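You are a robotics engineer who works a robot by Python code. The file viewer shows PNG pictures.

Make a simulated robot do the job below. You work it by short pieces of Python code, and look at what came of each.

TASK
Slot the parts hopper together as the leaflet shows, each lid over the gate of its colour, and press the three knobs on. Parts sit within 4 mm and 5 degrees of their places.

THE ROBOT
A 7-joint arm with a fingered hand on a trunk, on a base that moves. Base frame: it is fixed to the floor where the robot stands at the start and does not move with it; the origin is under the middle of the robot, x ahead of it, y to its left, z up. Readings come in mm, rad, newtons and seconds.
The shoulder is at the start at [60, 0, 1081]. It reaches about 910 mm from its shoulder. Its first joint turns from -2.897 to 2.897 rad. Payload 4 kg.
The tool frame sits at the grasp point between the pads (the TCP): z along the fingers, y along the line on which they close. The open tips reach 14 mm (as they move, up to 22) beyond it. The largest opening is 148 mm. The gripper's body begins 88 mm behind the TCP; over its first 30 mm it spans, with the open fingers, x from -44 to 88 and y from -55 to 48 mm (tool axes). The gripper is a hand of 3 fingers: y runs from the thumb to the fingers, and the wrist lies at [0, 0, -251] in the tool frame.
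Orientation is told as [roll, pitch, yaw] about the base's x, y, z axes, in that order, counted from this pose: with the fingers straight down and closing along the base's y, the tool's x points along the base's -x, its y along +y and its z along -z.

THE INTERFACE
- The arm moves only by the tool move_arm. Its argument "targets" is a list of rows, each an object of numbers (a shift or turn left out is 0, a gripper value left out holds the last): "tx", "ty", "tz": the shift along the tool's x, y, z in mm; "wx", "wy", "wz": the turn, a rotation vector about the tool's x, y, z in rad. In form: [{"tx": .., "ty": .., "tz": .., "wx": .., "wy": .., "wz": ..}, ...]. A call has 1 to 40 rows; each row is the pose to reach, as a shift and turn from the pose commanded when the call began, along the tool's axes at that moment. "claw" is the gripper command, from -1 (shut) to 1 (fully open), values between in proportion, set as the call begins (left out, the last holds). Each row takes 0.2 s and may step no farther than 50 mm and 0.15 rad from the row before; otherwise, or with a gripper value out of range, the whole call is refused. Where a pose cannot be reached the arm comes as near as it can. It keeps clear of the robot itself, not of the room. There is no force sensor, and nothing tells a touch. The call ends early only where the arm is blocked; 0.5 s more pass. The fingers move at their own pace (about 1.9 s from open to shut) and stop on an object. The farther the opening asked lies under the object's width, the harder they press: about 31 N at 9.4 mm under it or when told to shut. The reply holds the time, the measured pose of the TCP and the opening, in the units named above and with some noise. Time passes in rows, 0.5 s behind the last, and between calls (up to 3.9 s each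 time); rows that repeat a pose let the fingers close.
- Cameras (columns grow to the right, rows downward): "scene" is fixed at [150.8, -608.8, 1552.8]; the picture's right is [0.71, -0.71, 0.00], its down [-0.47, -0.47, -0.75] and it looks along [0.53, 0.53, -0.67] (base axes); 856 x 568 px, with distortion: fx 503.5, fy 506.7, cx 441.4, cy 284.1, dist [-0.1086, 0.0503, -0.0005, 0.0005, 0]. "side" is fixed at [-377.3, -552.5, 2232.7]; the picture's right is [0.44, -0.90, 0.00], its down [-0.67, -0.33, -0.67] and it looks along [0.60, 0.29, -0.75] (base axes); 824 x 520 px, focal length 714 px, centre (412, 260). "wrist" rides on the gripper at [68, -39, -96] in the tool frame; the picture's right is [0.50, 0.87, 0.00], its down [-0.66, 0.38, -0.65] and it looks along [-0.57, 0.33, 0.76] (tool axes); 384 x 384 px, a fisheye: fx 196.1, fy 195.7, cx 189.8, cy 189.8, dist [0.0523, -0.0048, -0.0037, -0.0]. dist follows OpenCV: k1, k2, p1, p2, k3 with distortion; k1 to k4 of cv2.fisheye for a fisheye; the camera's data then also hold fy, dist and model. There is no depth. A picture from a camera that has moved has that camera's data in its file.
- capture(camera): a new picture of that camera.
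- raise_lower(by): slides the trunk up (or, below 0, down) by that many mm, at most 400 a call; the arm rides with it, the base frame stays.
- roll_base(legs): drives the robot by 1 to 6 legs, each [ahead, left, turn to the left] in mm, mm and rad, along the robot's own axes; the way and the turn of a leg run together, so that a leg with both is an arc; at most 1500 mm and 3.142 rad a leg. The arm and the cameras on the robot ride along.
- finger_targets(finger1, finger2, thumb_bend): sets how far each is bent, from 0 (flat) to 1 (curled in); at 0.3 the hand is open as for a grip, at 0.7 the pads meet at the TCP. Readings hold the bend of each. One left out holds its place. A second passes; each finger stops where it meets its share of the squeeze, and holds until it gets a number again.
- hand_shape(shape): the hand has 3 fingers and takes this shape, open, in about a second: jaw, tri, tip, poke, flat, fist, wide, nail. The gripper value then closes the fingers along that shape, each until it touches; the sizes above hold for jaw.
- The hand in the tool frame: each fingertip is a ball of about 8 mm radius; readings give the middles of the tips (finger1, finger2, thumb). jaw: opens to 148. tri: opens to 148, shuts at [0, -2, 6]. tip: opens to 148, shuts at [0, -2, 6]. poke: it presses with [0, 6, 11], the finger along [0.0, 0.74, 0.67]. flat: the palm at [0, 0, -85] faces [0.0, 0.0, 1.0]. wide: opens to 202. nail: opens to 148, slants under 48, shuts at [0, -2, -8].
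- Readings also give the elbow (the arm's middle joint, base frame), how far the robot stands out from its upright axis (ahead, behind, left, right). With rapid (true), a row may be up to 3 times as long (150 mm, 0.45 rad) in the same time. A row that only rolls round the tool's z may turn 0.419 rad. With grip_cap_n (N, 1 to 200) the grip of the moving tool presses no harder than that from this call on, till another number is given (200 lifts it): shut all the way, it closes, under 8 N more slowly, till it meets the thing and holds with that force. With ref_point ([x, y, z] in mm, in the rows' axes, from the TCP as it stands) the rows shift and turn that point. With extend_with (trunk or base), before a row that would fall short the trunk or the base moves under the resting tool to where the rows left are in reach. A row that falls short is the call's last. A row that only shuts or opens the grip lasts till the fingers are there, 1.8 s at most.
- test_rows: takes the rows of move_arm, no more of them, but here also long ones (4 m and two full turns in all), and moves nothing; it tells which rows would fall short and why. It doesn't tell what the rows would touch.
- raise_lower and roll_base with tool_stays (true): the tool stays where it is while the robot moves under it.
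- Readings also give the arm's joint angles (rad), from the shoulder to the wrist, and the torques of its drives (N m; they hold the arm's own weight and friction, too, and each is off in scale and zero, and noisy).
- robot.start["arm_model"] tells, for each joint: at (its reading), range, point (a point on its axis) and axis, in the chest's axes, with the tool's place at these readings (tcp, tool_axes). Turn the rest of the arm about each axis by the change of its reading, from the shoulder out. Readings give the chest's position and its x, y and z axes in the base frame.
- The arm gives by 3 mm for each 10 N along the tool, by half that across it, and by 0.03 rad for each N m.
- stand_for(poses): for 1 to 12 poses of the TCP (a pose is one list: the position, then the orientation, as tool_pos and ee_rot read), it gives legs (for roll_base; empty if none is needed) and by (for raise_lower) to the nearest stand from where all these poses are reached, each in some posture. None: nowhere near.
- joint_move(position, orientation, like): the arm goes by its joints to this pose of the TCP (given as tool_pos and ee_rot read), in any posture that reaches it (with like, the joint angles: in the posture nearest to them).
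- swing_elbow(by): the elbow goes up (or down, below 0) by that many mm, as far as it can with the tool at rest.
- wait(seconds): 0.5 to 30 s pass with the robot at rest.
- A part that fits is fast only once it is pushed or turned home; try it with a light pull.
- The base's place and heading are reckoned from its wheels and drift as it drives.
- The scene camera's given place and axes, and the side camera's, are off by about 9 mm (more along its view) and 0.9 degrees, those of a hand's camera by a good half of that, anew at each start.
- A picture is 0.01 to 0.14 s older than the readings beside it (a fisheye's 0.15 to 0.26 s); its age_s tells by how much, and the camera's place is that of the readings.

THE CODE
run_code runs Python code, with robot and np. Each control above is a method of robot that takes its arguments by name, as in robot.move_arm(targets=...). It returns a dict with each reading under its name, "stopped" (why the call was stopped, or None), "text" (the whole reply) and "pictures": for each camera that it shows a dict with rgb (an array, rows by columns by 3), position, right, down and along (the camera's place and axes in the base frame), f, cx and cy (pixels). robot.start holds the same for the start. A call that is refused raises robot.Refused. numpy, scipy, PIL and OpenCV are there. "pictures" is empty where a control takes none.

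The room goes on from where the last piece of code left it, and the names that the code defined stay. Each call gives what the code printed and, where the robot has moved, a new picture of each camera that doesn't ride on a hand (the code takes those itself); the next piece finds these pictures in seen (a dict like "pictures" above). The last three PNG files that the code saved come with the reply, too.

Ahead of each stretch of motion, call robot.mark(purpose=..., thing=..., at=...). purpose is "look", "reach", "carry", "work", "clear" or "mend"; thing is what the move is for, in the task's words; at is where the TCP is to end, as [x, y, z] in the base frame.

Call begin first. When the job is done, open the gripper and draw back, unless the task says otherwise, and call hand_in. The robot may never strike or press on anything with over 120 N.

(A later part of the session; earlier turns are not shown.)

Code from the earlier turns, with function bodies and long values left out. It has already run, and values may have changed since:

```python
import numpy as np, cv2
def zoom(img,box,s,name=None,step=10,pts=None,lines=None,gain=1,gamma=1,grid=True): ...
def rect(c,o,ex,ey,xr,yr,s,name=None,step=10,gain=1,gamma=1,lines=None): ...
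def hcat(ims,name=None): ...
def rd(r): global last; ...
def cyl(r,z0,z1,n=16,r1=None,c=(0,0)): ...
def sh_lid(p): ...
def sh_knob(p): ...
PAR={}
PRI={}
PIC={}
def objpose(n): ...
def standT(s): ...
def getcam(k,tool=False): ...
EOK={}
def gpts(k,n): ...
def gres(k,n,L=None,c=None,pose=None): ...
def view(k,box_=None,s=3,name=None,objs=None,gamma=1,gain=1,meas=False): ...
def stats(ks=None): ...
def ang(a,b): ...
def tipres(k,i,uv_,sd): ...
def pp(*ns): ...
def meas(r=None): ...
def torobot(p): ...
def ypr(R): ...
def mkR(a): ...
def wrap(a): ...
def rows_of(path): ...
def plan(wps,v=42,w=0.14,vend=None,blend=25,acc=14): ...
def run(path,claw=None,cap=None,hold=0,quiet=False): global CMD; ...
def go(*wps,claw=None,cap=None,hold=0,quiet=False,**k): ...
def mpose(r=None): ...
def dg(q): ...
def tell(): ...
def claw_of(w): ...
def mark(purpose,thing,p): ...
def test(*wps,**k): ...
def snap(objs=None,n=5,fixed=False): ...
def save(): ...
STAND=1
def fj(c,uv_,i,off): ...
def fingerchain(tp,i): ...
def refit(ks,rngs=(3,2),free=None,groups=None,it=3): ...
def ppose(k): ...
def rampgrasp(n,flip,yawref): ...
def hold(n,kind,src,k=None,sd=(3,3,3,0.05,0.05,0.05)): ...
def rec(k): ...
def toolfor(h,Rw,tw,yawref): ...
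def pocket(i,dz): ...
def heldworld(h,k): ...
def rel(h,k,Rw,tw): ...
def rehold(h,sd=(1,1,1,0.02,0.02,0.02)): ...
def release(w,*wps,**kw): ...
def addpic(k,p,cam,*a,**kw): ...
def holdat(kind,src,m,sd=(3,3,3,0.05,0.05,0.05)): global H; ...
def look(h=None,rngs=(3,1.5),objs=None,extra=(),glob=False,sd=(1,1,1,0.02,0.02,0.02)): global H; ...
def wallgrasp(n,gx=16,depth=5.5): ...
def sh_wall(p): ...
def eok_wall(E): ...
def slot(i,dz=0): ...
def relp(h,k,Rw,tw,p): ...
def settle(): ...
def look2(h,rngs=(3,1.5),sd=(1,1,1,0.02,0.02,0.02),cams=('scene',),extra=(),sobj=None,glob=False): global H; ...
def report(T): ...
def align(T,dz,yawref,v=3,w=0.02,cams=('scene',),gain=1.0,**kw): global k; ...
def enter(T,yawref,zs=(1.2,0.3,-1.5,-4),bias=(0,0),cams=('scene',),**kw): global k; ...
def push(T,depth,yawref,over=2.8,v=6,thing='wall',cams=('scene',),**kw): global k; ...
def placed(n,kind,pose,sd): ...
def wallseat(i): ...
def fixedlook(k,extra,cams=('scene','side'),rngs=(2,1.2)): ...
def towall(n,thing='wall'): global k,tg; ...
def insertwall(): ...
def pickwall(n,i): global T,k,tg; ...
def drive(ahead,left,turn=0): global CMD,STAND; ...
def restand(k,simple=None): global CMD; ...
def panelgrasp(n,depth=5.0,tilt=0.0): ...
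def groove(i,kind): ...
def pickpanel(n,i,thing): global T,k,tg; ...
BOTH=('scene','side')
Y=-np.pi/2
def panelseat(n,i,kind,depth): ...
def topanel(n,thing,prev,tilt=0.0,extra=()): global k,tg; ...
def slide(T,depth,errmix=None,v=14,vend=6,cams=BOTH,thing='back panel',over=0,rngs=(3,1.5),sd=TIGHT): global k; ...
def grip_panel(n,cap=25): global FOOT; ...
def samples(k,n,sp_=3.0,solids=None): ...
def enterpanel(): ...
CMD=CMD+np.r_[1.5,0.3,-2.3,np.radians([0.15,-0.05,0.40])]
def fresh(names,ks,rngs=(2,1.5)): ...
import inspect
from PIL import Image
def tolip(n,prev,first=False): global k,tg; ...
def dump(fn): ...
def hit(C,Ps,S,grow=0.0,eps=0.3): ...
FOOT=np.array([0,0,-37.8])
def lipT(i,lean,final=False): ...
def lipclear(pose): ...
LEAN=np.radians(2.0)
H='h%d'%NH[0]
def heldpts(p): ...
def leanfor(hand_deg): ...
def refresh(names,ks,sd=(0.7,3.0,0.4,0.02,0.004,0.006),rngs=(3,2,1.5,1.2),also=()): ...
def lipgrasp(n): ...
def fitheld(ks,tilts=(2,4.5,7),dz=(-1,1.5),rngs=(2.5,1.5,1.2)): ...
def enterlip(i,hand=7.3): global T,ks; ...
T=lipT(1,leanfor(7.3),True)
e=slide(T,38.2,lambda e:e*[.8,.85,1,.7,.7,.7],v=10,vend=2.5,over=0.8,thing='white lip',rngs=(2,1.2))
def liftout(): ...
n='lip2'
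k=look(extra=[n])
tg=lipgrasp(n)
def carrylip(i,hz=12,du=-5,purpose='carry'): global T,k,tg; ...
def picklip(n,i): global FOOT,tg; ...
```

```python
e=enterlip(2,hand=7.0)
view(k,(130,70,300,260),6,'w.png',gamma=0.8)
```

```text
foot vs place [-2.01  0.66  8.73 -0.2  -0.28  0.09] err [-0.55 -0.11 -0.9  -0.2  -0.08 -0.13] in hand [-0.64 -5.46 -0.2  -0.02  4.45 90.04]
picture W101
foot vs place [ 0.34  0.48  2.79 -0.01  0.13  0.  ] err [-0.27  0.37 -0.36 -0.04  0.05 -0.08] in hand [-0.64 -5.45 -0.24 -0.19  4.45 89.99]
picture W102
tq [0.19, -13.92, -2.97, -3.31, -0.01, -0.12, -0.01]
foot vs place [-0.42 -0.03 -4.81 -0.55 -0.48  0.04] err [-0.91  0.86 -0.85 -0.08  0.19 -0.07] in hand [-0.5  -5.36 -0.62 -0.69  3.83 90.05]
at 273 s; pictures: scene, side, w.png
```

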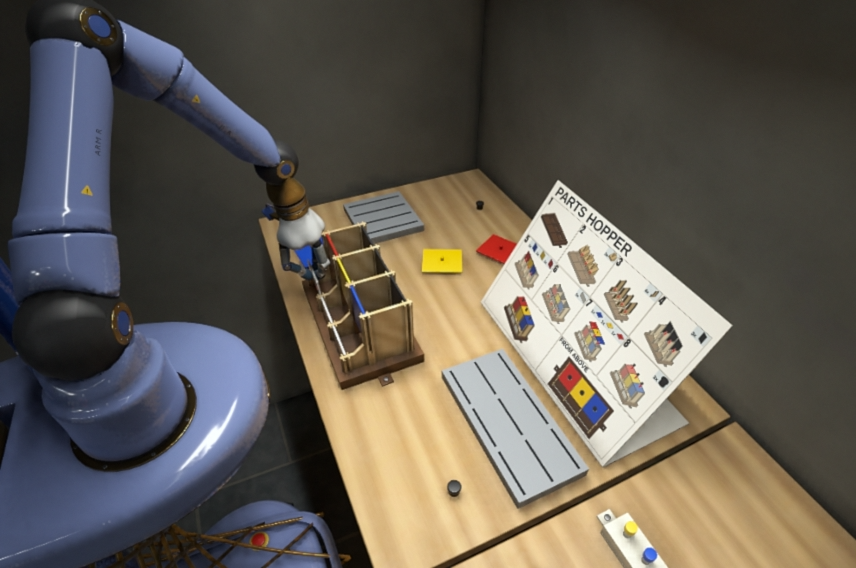

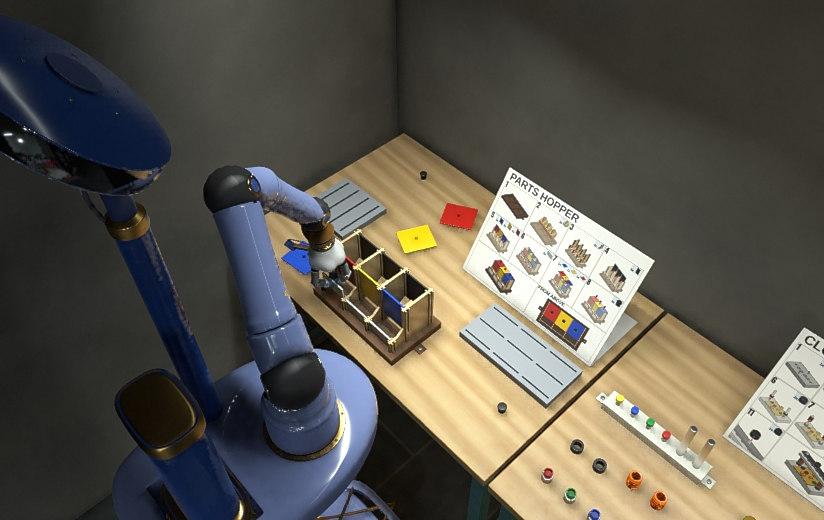

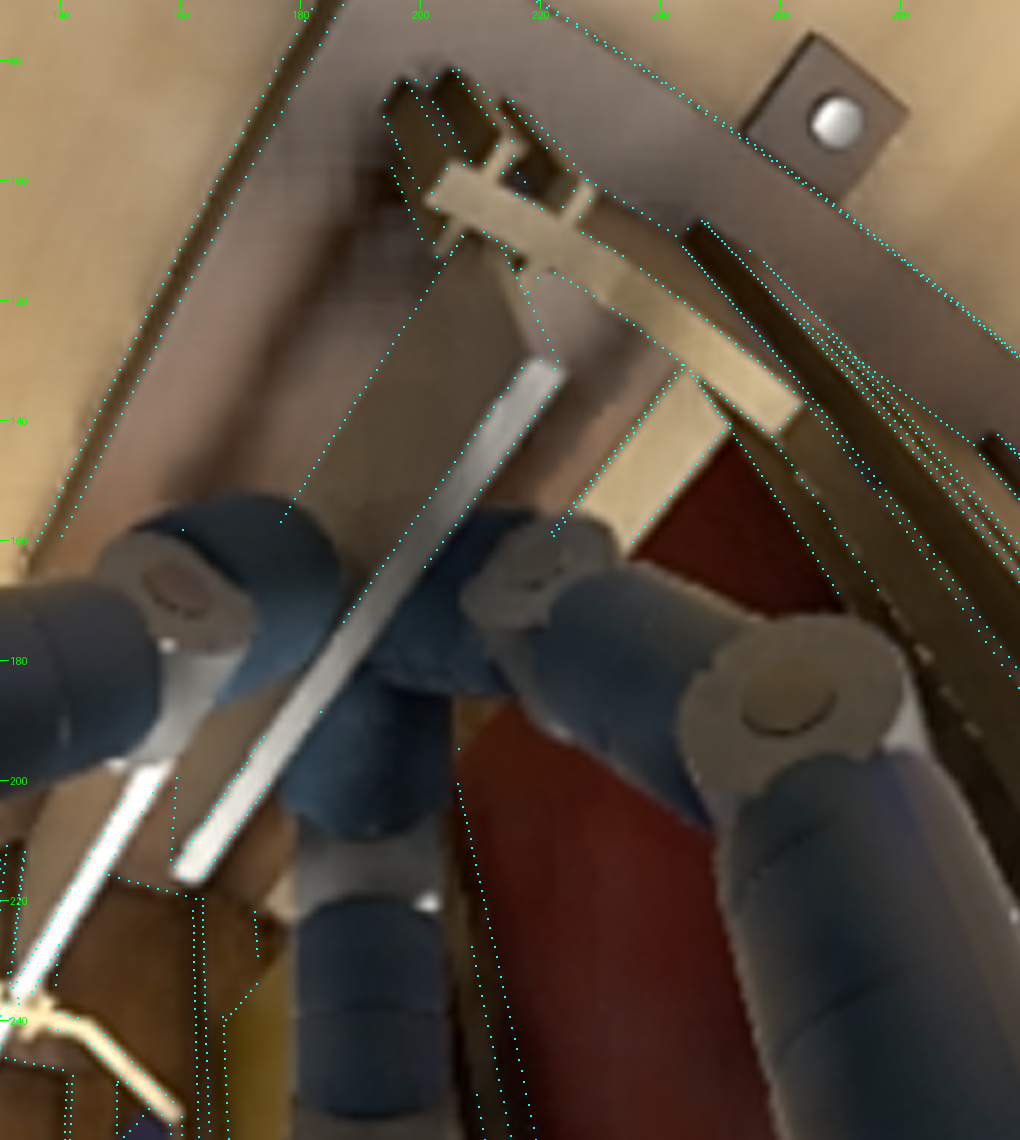

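```python
PAR['o:'+H][3]=np.radians(-0.2); PAR['o:'+H][4]=np.radians(4.4)
T=lipT(2,leanfor(7.0),True)
e=slide(T,38.2,lambda e:e*[.5,.85,.6,.7,.7,.7],v=10,vend=2.5,over=1.0,thing='white lip',rngs=(2,1.2))
print(lipclear(ppose(k)),dg(ppose(k)),last['bend'],last['fingertips'])
if e[2]<-36:
    mark('clear','white lip',CMD)
    r=rd(robot.finger_targets(finger1=0.672,finger2=0.672,thumb_bend=0.625)); tell(); print(last['bend'])
    panelseat('L2',2,'lip',37.8); k=look(extra=['L2']); stats([k]); pp('o:L2')
view(k,None,3,'w.png',gamma=0.8)
```

```text
picture W103
tq [-0.24, -12.69, -2.36, -2.06, -0.06, -0.1, 0.01]
foot vs place [ -0.49   0.31 -37.57   0.12  -0.4    0.14] err [ 0.15  0.67  0.23  0.13 -0.3  -0.01] in hand [-0.82 -4.88  0.26 -0.25  4.43 90.14]
top vs place [ -0.75   0.23 -37.57   0.12  -0.4    0.14]
4.173804892782755 [462.92 294.66 857.63   0.38  -7.47 -90.38] [0.71, 0.71, 0.65] [[5.9, 1.7, 4.7], [-5.3, 2.4, 4.0], [-0.4, -12.4, 3.1]]
t 275.6 pose [464.04 295.52 856.56   0.23  -7.34 -90.46] err [ 1.27  1.53 -0.85 -0.03 -0.17 -0.09] w 16.5
   tips [[12.1, 6.3, 6.0], [-12.3, 6.2, 5.5], [-0.1, -22.5, 5.9]] q [-1.265, 0.785, -0.527, 1.998, 0.686, 0.431, 0.26] tq [0.11, -14.38, -3.01, -3.16, -0.02, -0.14, -0.01] cz 1150.1
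[0.67, 0.67, 0.62]
picture W104
W104 base:195/198/0.21 rackW:8/8/0.13 lidB:68/68/0.19 lidY:23/23/0.11 lidR:15/15/0.11 k1:24/24/0.18 R2:11/11/0.15 A0:29/30/0.49 A1:111/120/0.28 A2:99/127/0.24 A3:605/623/0.22 B2:19/19/0.48 G0:5/5/0.59 G2:20/20/0.48 G1:3/4/0.08 L1:40/40/0.22 L2:84/86/0.14
o:L2 [-59.85  85.31  62.48  -0.05  -0.06  -0.25]
at 276 s; pictures: scene, side, w.png
```

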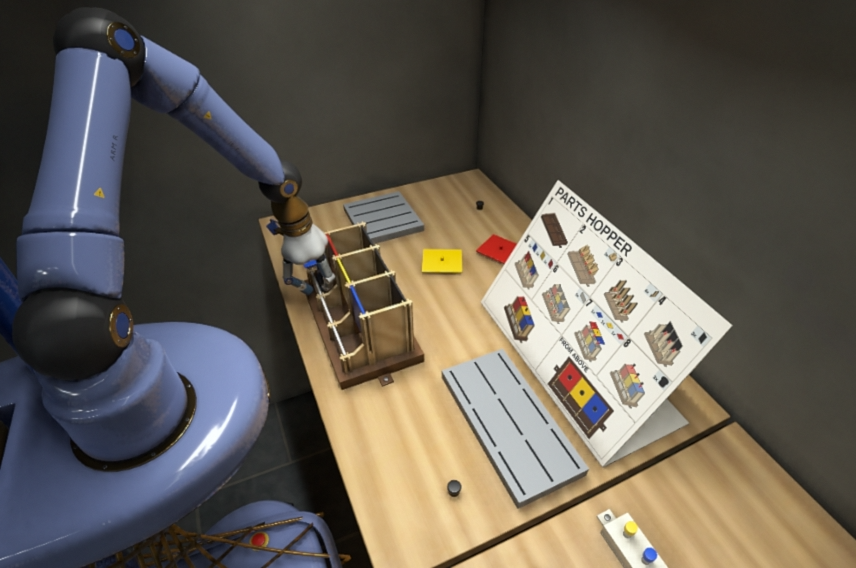

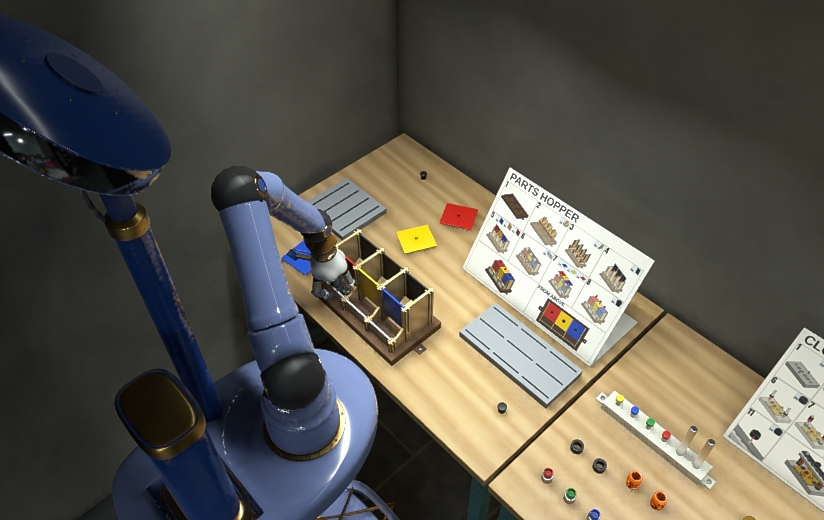

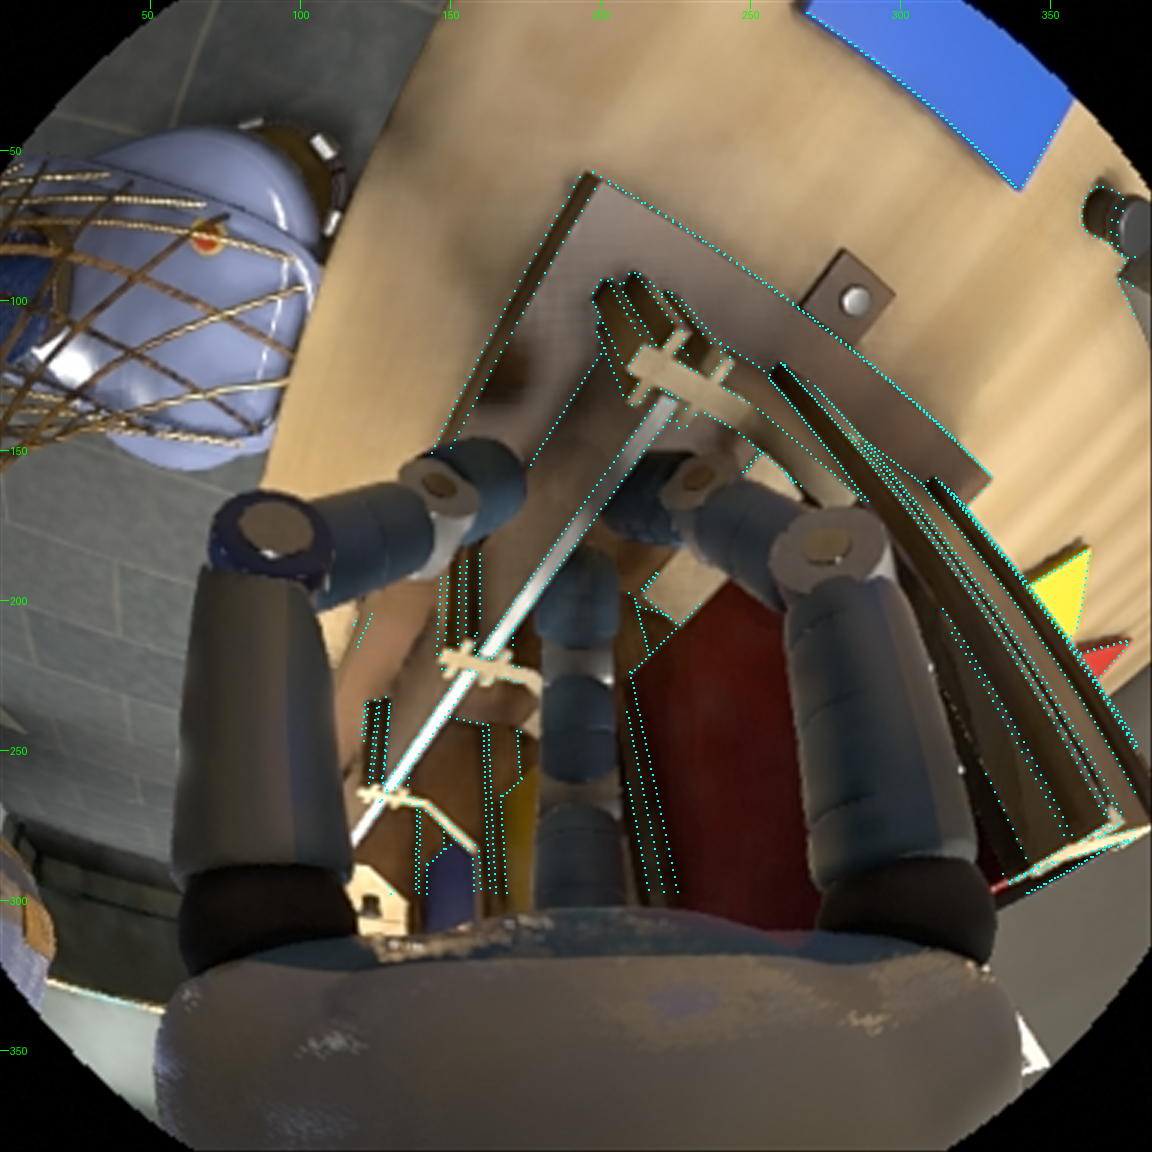

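```python
print(PAR['s:lid'],PAR['s:knob']); 
for n in ['lidB','lidY','lidR','k1','k2','k3']: print(n,objpose(n)[1].round(1),np.degrees(ypr(objpose(n)[0])).round(1))
cands=[]
for kk in PIC:
    if PIC[kk]['cam']!='wrist': continue
    c_=getcam(kk)
    for n in ['lidB','lidY','lidR']:
        p=objpose(n)[1]; uv_=c_.proj(p[None])[0]; d=np.linalg.norm(p-c_.C)
        if 8<uv_[0]<376 and 8<uv_[1]<290 and np.hypot(uv_[0]-190,uv_[1]-190)<215 and ((p-c_.C)@c_.R)[2]>0: cands.append((round(d),kk,n,uv_.round(0),round(np.degrees(np.arcsin((c_.C-p)[2]/d)))))
cands.sort(key=lambda a:a[0])
for c_ in cands[:24]: print(c_)
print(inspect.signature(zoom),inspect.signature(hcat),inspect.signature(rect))
```

```text
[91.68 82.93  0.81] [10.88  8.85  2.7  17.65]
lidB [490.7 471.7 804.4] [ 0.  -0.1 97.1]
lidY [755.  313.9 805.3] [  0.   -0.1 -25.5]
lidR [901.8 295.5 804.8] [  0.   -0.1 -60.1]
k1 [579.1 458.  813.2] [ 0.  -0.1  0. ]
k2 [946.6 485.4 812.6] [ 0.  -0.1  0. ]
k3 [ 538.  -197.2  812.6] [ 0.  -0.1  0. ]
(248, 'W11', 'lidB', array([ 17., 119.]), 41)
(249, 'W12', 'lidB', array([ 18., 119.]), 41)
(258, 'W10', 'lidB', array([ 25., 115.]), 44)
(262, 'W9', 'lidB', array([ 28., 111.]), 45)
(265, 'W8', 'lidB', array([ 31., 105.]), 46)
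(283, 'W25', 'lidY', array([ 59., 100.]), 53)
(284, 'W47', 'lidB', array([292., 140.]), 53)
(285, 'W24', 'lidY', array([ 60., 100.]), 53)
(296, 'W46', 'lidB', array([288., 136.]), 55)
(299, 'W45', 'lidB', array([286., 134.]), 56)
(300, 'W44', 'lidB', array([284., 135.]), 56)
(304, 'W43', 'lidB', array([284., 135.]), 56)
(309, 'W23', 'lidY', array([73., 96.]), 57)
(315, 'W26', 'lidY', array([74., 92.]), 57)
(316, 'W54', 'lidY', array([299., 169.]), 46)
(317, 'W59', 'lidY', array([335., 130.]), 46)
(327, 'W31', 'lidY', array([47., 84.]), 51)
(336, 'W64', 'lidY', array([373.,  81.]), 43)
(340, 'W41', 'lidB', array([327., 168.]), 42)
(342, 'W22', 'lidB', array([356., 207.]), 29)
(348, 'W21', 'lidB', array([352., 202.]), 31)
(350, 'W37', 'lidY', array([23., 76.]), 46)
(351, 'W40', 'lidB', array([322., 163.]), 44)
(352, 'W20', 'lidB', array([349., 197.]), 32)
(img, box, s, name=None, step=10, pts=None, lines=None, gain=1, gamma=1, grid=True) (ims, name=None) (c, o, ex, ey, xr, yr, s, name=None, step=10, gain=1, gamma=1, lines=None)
at 276 s; pictures: none, as the robot has not moved
```

```python
def patch(kk,p,half,s,gamma=0.8):
    c_=getcam(kk); u_,v_=c_.proj(np.array(p,float)[None])[0]; u_=int(round(u_)); v_=int(round(v_))
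    im=Image.fromarray(np.clip(255*(np.clip(c_.img,0,255)/255.)**gamma,0,255).astype(np.uint8)).crop((u_-half,v_-half,u_+half,v_+half)).resize((2*half*s,2*half*s),Image.BICUBIC); return np.array(im)
rows=[[patch(kk,objpose(n)[1]+[0,0,4],12,12) for kk,n in r_] for r_ in ([('W11','lidB'),('W47','lidB'),('W25','lidY'),('W54','lidY')],[('W22','lidB'),('W79','lidR'),('W91','lidY'),('S100','lidY')])]
Image.fromarray(np.vstack([np.hstack(r_) for r_ in rows])).save('a.png')
Image.fromarray(np.vstack([np.hstack([patch(kk,objpose(n)[1],48,6) for kk,n in r_]) for r_ in ([('W47','lidB'),('W54','lidY')],[('W22','lidB'),('S100','lidY')])])).save('b.png')
view('W85',(290,200,384,330),9,'c.png',objs=[],gamma=1.3)
```

```text
at 276 s; pictures: a.png, b.png, c.png
```

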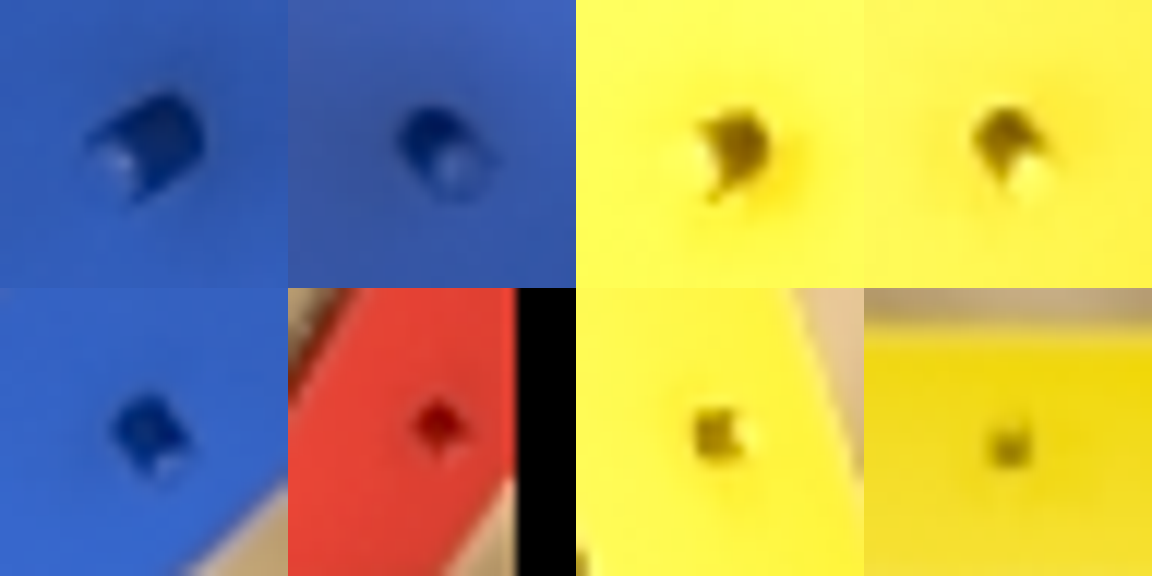

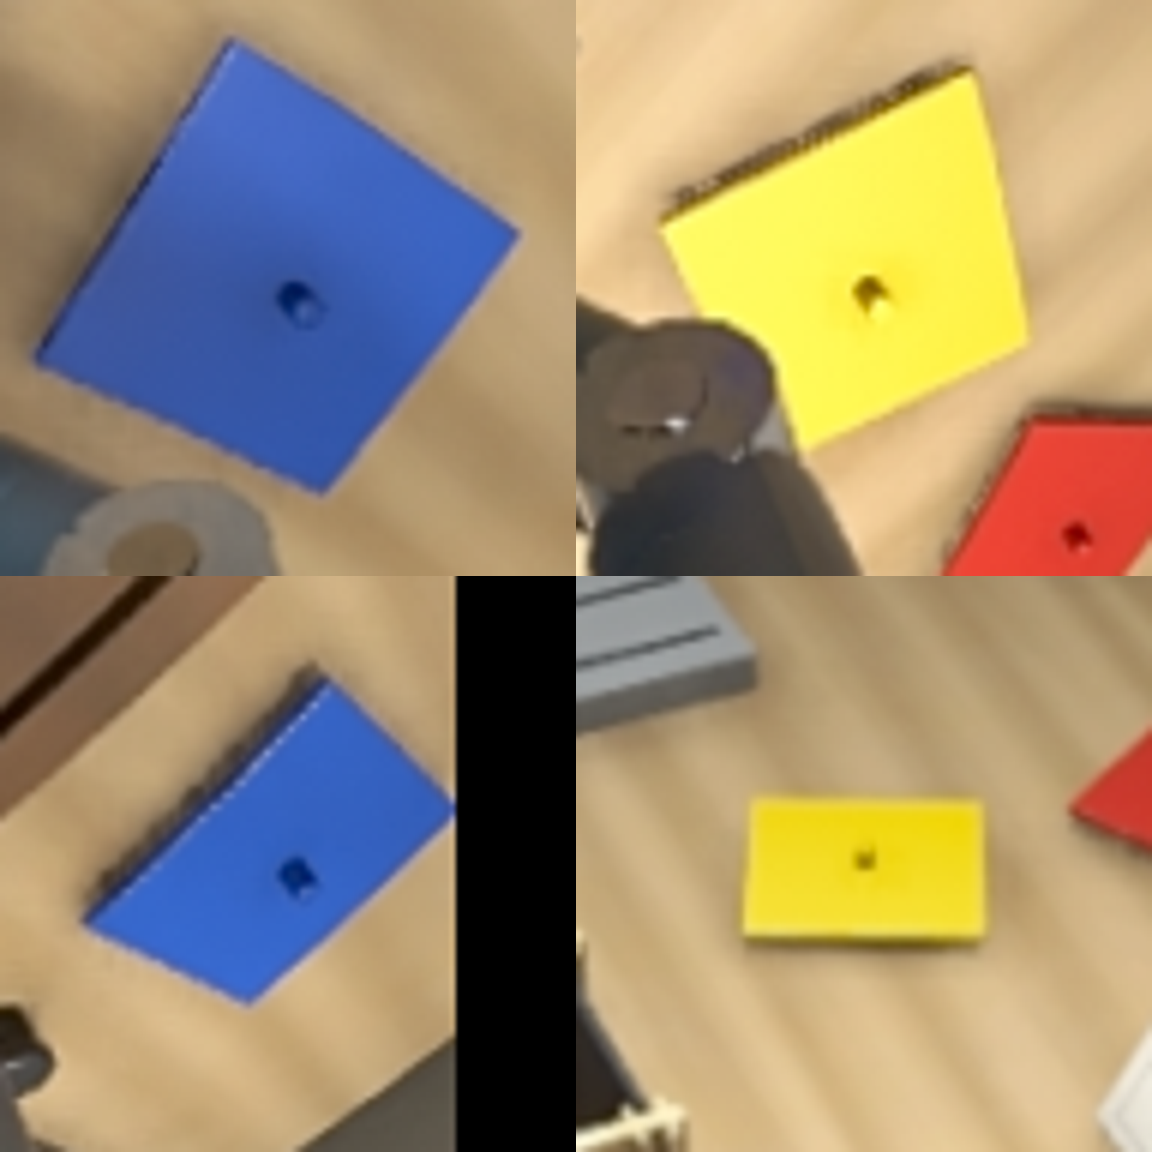

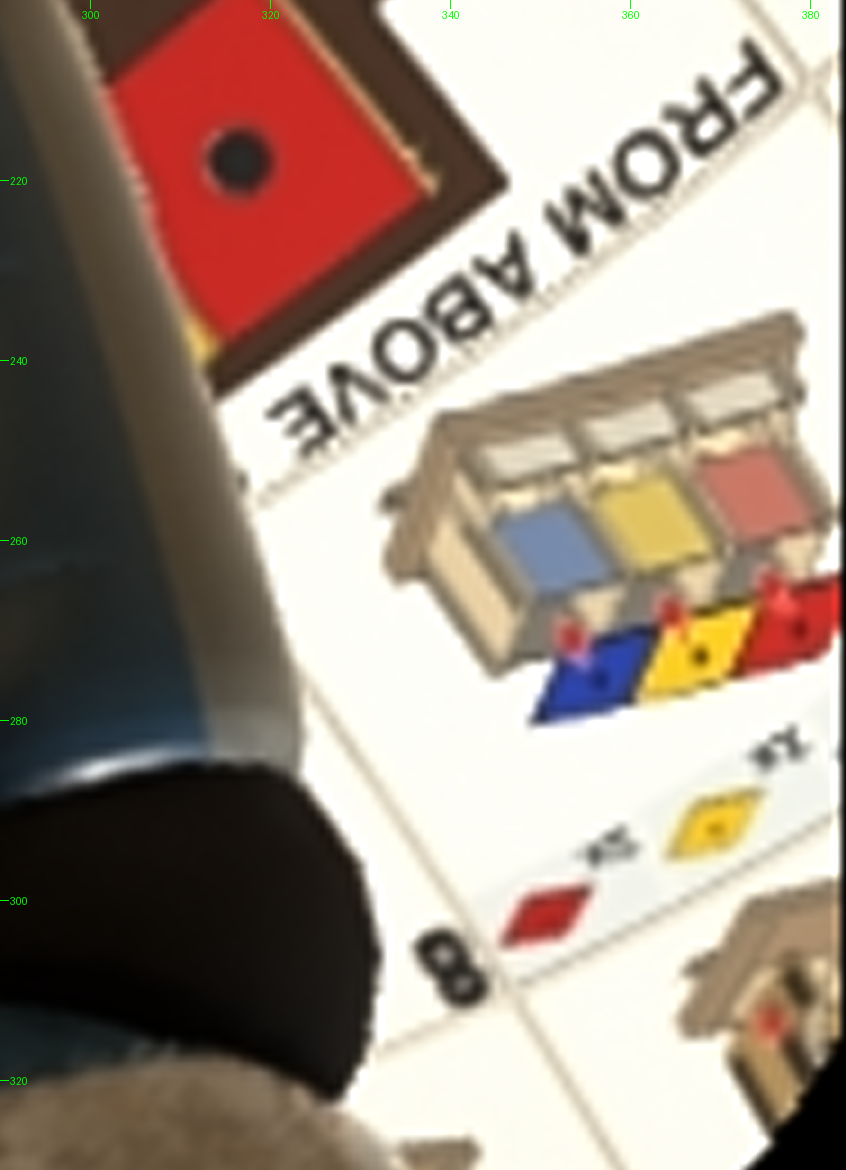

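```python
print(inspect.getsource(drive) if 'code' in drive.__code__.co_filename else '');
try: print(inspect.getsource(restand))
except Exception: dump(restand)
dump(standT); dump(torobot)
def totable(p):
    R,t=standT(STAND)[:2]; return R@np.array(p,float)+t
print(standT(STAND))
cx_,cy_,hd_=last['robot x, y, heading']; C0=totable([cx_,cy_,0]); print(C0, totable(last['chest position']))
```

```text
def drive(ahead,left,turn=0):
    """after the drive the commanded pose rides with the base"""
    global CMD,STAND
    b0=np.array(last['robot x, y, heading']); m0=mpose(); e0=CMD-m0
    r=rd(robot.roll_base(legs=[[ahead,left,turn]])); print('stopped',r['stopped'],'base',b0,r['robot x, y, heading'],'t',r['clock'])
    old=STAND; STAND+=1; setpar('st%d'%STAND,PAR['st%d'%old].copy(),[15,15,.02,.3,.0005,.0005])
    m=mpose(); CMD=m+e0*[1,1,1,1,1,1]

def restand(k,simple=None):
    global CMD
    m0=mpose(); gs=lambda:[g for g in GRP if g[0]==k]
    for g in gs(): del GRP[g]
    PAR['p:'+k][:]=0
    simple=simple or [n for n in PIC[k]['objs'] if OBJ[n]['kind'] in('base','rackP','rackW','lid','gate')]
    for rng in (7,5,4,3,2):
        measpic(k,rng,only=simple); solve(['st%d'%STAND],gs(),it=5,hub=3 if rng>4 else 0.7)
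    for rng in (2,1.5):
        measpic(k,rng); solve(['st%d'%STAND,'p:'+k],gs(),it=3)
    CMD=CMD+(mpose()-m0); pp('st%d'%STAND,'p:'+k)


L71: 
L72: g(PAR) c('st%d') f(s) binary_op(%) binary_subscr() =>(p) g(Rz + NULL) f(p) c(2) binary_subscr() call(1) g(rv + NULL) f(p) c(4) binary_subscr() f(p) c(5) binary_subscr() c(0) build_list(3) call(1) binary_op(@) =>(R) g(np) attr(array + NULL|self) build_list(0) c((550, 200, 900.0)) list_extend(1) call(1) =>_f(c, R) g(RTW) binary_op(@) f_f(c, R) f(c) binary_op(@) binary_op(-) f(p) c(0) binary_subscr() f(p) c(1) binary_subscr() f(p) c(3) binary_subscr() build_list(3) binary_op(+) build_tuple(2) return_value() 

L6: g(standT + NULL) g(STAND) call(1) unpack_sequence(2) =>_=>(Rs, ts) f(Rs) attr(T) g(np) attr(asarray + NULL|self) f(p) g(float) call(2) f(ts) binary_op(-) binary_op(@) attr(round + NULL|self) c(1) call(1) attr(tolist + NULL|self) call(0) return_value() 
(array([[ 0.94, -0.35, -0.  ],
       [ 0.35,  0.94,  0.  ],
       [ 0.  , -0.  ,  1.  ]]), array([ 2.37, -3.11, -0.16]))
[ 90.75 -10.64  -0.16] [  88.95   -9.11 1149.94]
at 276 s; pictures: none, as the robot has not moved
```

```python
def ring(cu,cv,r,z,n=120): a=np.linspace(0,2*np.pi,n); return np.c_[cu+r*np.cos(a),cv+r*np.sin(a),np.full(n,z)]
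from PIL import ImageDraw
def overlay(kk,curves,box_,s,name,gamma=0.6):
    c_=getcam(kk); im=Image.fromarray(np.clip(255*(np.clip(c_.img,0,255)/255.)**gamma,0,255).astype(np.uint8)).crop(box_).resize(((box_[2]-box_[0])*s,(box_[3]-box_[1])*s),Image.BICUBIC); d=ImageDraw.Draw(im)
    for P,col in curves:
        ok=((P-c_.C)@c_.R)[:,2]>1; u=(c_.proj(P[ok])+0.5-np.array(box_[:2]))*s
        for x,y in u: d.ellipse([x-1,y-1,x+1,y+1],fill=col)
    for x in range((box_[0]//20+1)*20,box_[2],20): d.text(((x+.5-box_[0])*s,0),str(x),fill=(0,255,0))
    for y in range((box_[1]//20+1)*20,box_[3],20): d.text((0,(y+.5-box_[1])*s),str(y),fill=(0,255,0))
    im.save(name)
edge=np.c_[np.full(200,388.),np.linspace(-400,720,200),np.full(200,795.)]
cur=[(ring(90,-10,334,100),(255,0,0)),(ring(90,-10,100,780),(0,255,0)),(ring(90,-10,150,780),(255,255,0)),(ring(150,-10,175,900),(0,255,255)),(edge,(255,0,255))]
overlay('W102',cur,(0,0,200,260),5,'a.png')
overlay('S102',cur,(0,280,420,568),3,'b.png')
overlay('D102',cur,(60,180,560,520),2,'c.png',gamma=0.5)
```

```text
at 276 s; pictures: a.png, b.png, c.png
```

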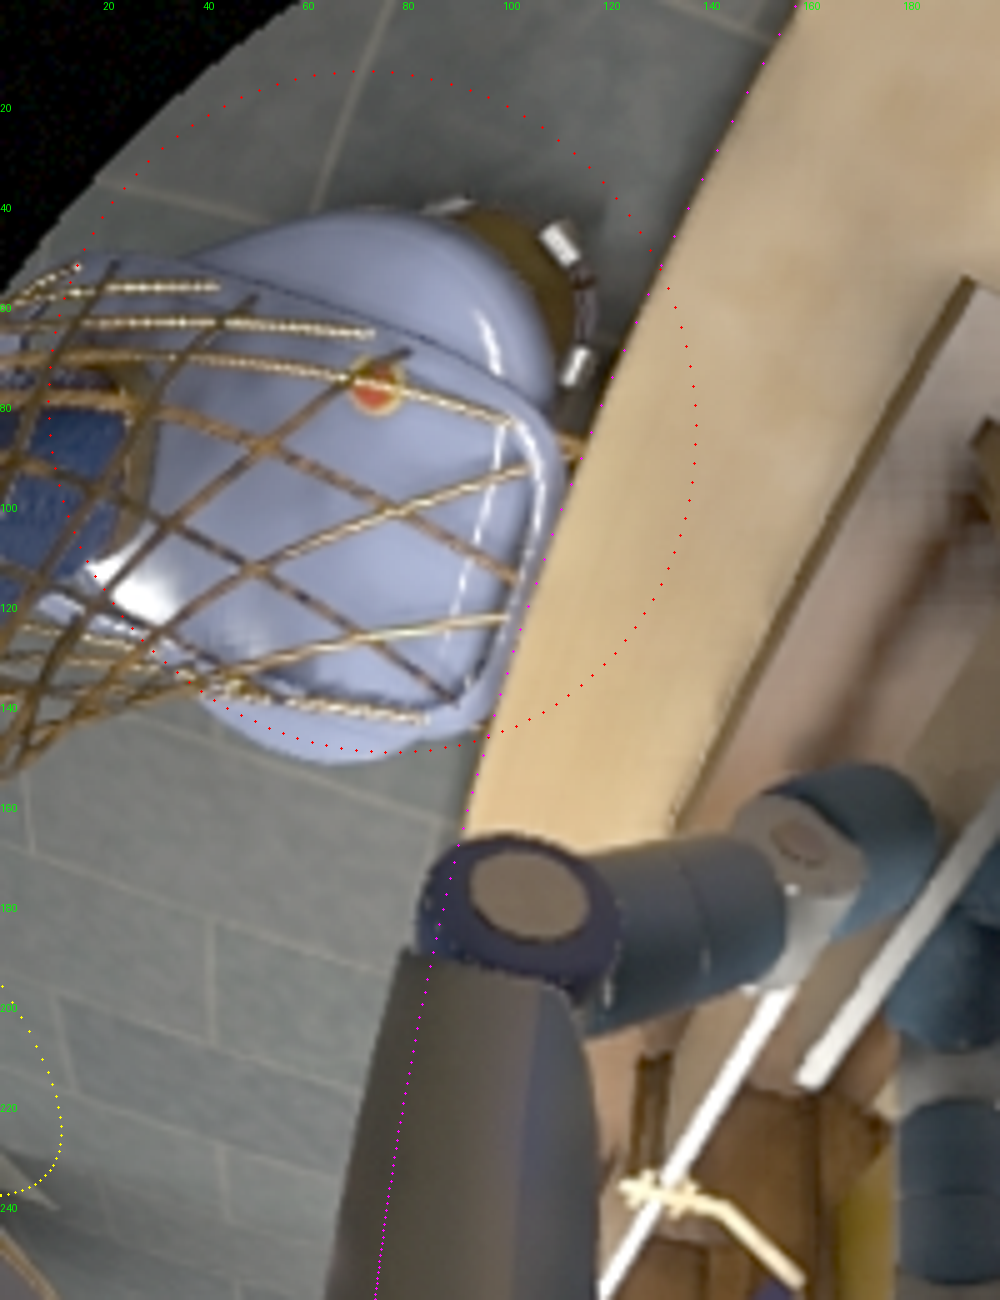

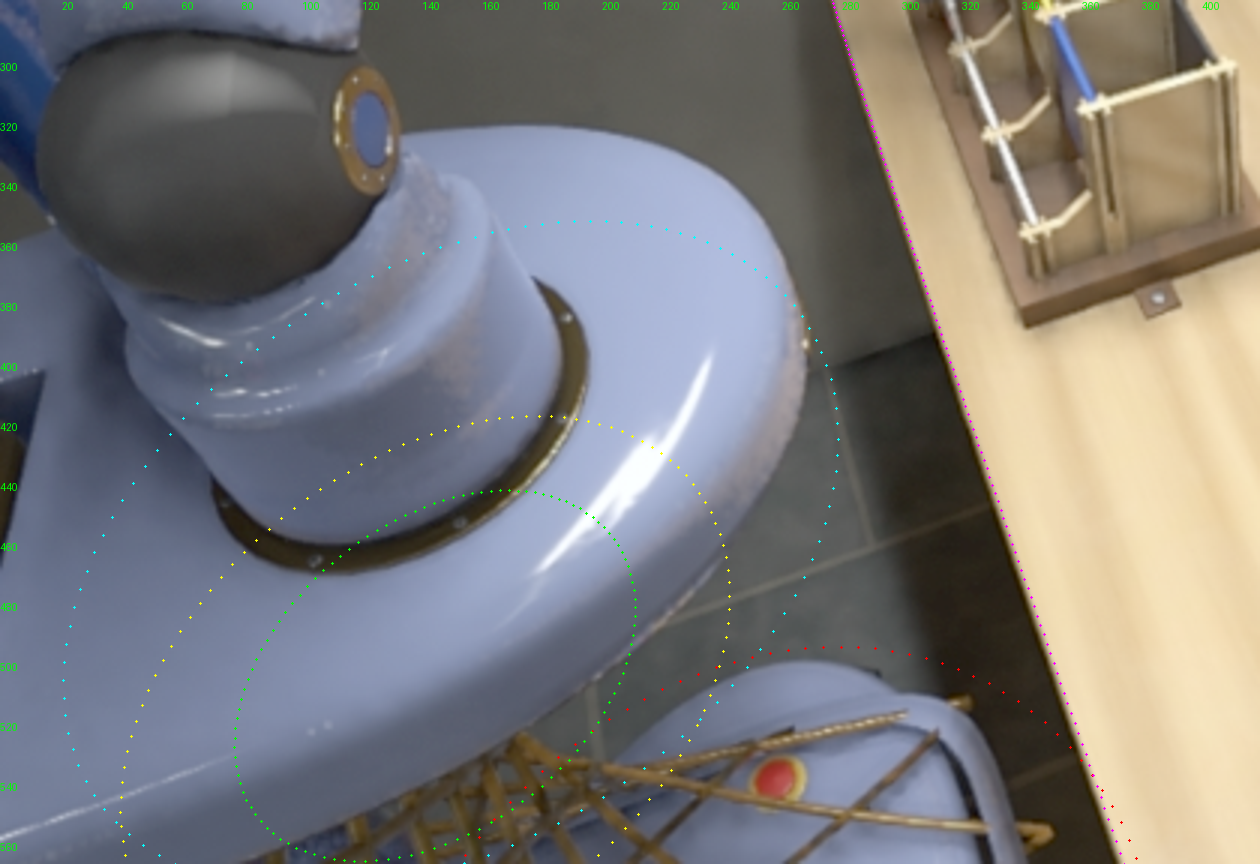

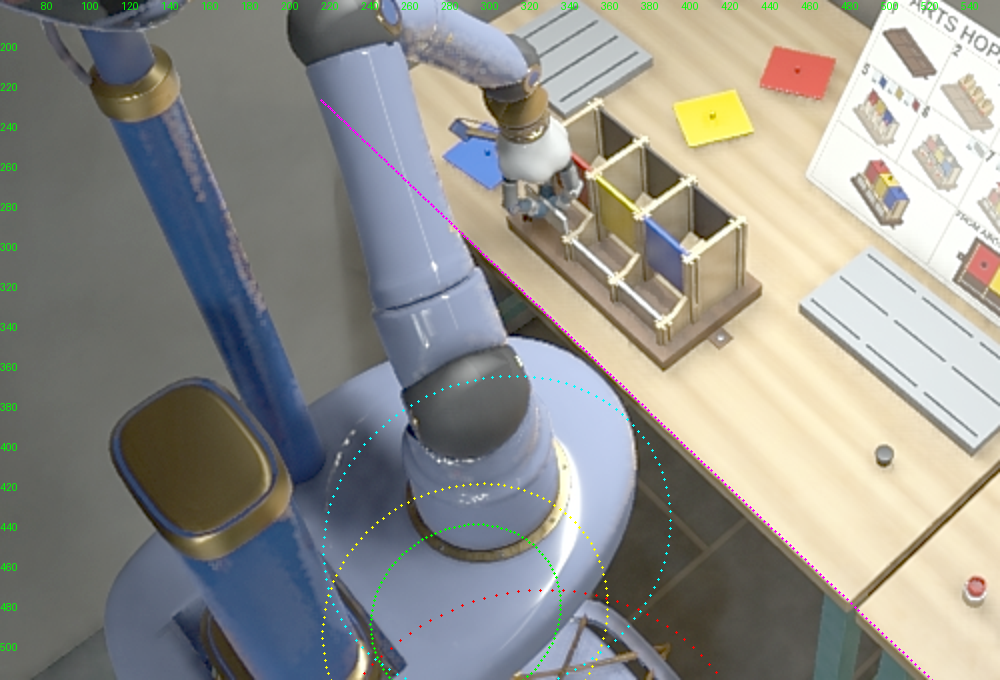

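```python
def cut(kk,px,n_,d):
    c_=getcam(kk); r=np.array(c_.ray(np.array(px,float))).ravel(); n_=np.array(n_,float); s=(d-n_@c_.C)/(n_@r); return (c_.C+s*r).round(0)
for px in [(171,523),(140,542),(120,552),(200,532),(298,514),(345,555)]: print(px,[cut('S102',px,[0,1,0],d) for d in (-110,-10,60)])
for px in [(85,143),(40,141),(20,145),(0,155)]: print('W102',px,[cut('W102',px,[0,1,0],d) for d in (-110,-10,60)])
for px in [(266,392),(262,420),(245,455),(220,485),(200,503),(171,522),(130,545),(240,338),(200,322)]: print('chest',px,[cut('S102',px,[0,0,1],d) for d in (900,930,960,990)])
cur2=[(ring(90,-10,100,780),(0,255,0)),(ring(90,-10,150,780),(255,255,0)),(ring(150,-10,175,900),(0,255,255)),(ring(150,-10,175,960),(255,0,0)),(edge,(255,0,255))]
overlay('W76',cur2,(0,0,200,300),4,'a.png')
overlay('W91',cur2,(0,0,200,300),4,'b.png')
```

```text
(171, 523) [array([ 147., -110.,  856.]), array([ 94., -10., 687.]), array([ 58.,  60., 568.])]
(140, 542) [array([ 100., -110.,  838.]), array([ 35., -10., 664.]), array([-10.,  60., 543.])]
(120, 552) [array([  72., -110.,  832.]), array([  0., -10., 657.]), array([-50.,  60., 534.])]
(200, 532) [array([ 170., -110.,  805.]), array([123., -10., 623.]), array([ 90.,  60., 495.])]
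(298, 514) [array([ 305., -110.,  746.]), array([291., -10., 549.]), array([281.,  60., 412.])]
(345, 555) [array([ 353., -110.,  515.]), array([351., -10., 261.]), array([350.,  60.,  83.])]
W102 (85, 143) [array([ 283., -110.,  315.]), array([310., -10., 456.]), array([328.,  60., 555.])]
W102 (40, 141) [array([ 126., -110.,  394.]), array([185., -10., 519.]), array([227.,  60., 606.])]
W102 (20, 145) [array([  72., -110.,  451.]), array([143., -10., 563.]), array([193.,  60., 642.])]
W102 (0, 155) [array([  37., -110.,  528.]), array([116., -10., 624.]), array([171.,  60., 692.])]
chest (266, 392) [array([315.,  23., 900.]), array([317.,  -2., 930.]), array([319., -27., 960.]), array([321., -53., 990.])]
chest (262, 420) [array([300., -26., 900.]), array([303., -49., 930.]), array([305., -72., 960.]), array([308., -95., 990.])]
chest (245, 455) [array([266., -75., 900.]), array([271., -96., 930.]), array([ 275., -116.,  960.]), array([ 280., -137.,  990.])]
chest (220, 485) [array([ 227., -107.,  900.]), array([ 233., -126.,  930.]), array([ 240., -145.,  960.]), array([ 246., -164.,  990.])]
chest (200, 503) [array([ 199., -123.,  900.]), array([ 206., -141.,  930.]), array([ 214., -159.,  960.]), array([ 222., -178.,  990.])]
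chest (171, 522) [array([ 161., -134.,  900.]), array([ 170., -152.,  930.]), array([ 180., -170.,  960.]), array([ 189., -188.,  990.])]
chest (130, 545) [array([ 111., -144.,  900.]), array([ 123., -162.,  930.]), array([ 134., -179.,  960.]), array([ 146., -196.,  990.])]
chest (240, 338) [array([294., 156., 900.]), array([297., 125., 930.]), array([300.,  93., 960.]), array([304.,  62., 990.])]
chest (200, 322) [array([232., 225., 900.]), array([238., 191., 930.]), array([244., 156., 960.]), array([250., 122., 990.])]
at 276 s; pictures: a.png, b.png
```

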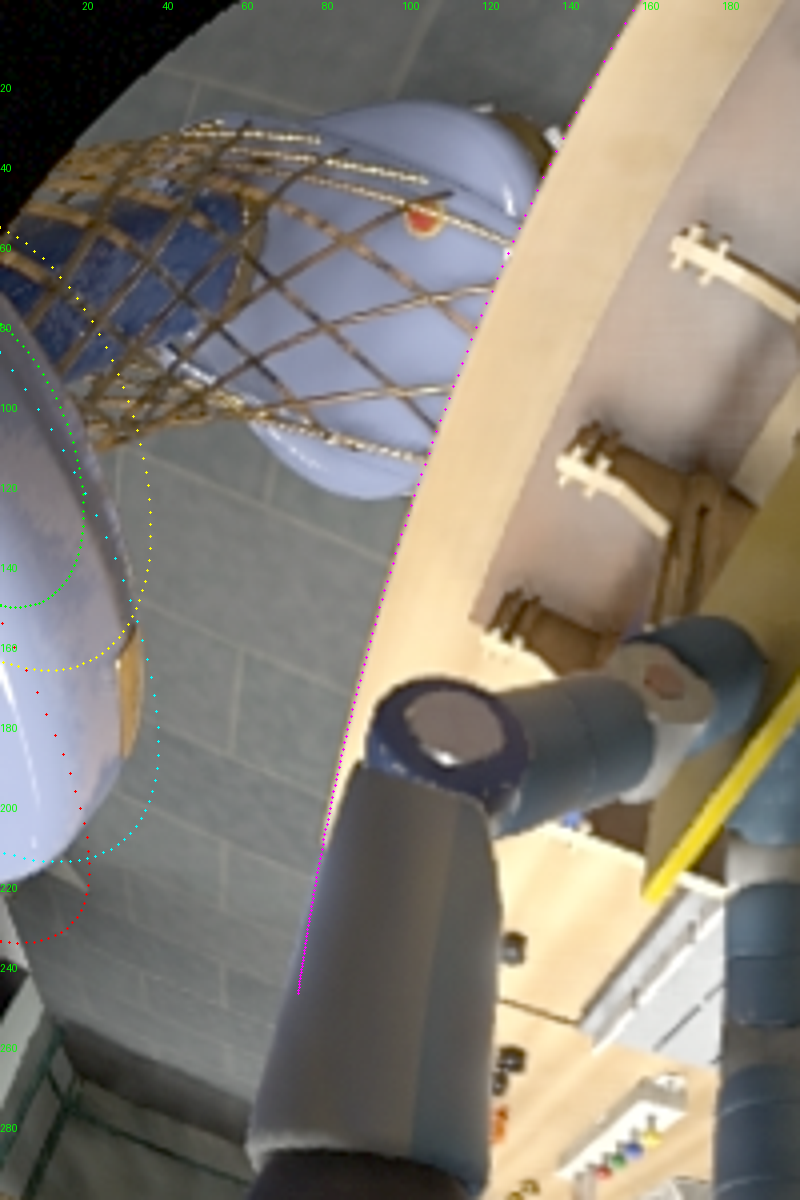

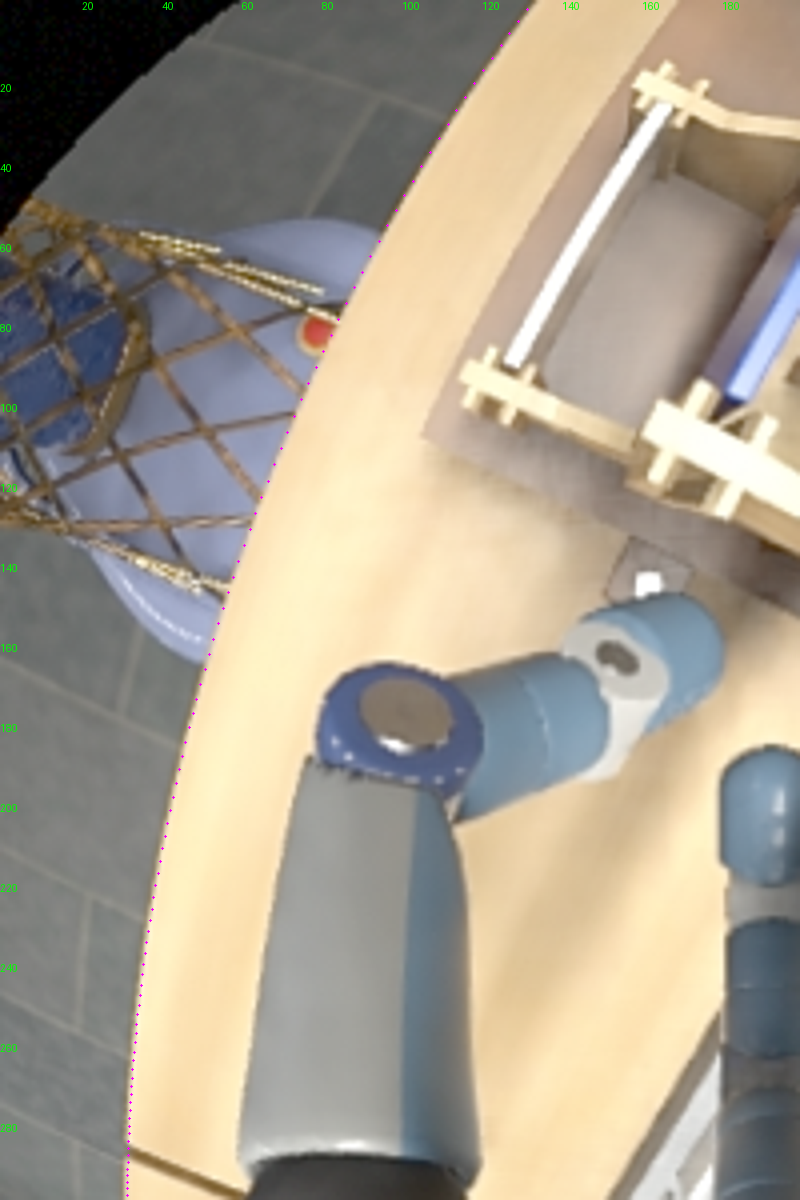

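```python
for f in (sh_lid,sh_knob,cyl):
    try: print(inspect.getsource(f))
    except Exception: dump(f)
print(PRI['s:lid'],PRI['s:knob'],EOK.keys())
R_,t_=objpose('lidB'); print(t_,np.degrees(ypr(R_)))
psi=np.radians(-30)+ypr(R_)[2]-np.pi; print(np.degrees(psi))
tg=np.r_[t_+[0,0,13.6],0,0,psi]
test(CMD+[-12,0,60,0,0,0],np.r_[CMD[0]-15,CMD[1]+60,925,0,-0.08,Y],tg+[0,0,50,0,0,0],tg)
```

```text
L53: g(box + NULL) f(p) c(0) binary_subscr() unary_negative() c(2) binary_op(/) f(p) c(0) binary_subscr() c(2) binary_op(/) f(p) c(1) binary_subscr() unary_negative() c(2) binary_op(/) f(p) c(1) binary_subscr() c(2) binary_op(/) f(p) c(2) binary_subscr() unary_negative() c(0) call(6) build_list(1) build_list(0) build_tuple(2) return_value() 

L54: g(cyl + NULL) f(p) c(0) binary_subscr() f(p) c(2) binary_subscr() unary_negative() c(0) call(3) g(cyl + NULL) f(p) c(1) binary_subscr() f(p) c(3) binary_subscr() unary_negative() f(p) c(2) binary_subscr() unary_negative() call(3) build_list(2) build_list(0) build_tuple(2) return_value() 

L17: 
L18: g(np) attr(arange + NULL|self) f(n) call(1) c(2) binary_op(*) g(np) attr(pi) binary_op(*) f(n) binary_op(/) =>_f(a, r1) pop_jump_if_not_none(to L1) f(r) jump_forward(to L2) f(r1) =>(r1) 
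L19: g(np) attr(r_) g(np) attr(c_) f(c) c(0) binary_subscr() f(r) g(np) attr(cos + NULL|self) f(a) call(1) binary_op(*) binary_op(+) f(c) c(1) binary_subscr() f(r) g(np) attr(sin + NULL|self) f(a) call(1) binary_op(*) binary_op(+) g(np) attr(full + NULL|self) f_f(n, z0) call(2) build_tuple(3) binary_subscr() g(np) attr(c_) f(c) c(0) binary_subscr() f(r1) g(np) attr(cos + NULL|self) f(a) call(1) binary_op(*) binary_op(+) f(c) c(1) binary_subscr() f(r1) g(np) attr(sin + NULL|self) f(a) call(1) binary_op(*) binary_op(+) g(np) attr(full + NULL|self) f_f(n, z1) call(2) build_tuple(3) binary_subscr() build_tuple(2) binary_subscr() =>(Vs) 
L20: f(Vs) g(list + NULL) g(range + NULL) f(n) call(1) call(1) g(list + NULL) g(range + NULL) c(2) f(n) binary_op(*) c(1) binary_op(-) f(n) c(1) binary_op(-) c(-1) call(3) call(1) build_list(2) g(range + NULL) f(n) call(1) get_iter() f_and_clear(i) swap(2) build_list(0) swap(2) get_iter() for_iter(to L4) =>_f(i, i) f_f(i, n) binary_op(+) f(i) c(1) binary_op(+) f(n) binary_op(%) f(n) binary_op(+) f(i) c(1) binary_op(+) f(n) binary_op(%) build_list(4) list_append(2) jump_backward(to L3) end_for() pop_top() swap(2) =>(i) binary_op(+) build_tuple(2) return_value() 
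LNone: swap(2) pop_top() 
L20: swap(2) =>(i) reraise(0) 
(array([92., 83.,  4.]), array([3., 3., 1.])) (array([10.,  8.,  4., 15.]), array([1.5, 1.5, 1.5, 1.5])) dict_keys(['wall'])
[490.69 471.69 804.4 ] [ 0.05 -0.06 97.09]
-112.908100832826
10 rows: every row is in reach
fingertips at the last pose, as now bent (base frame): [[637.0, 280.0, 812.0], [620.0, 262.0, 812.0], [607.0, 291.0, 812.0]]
at 276 s; pictures: scene, side
```

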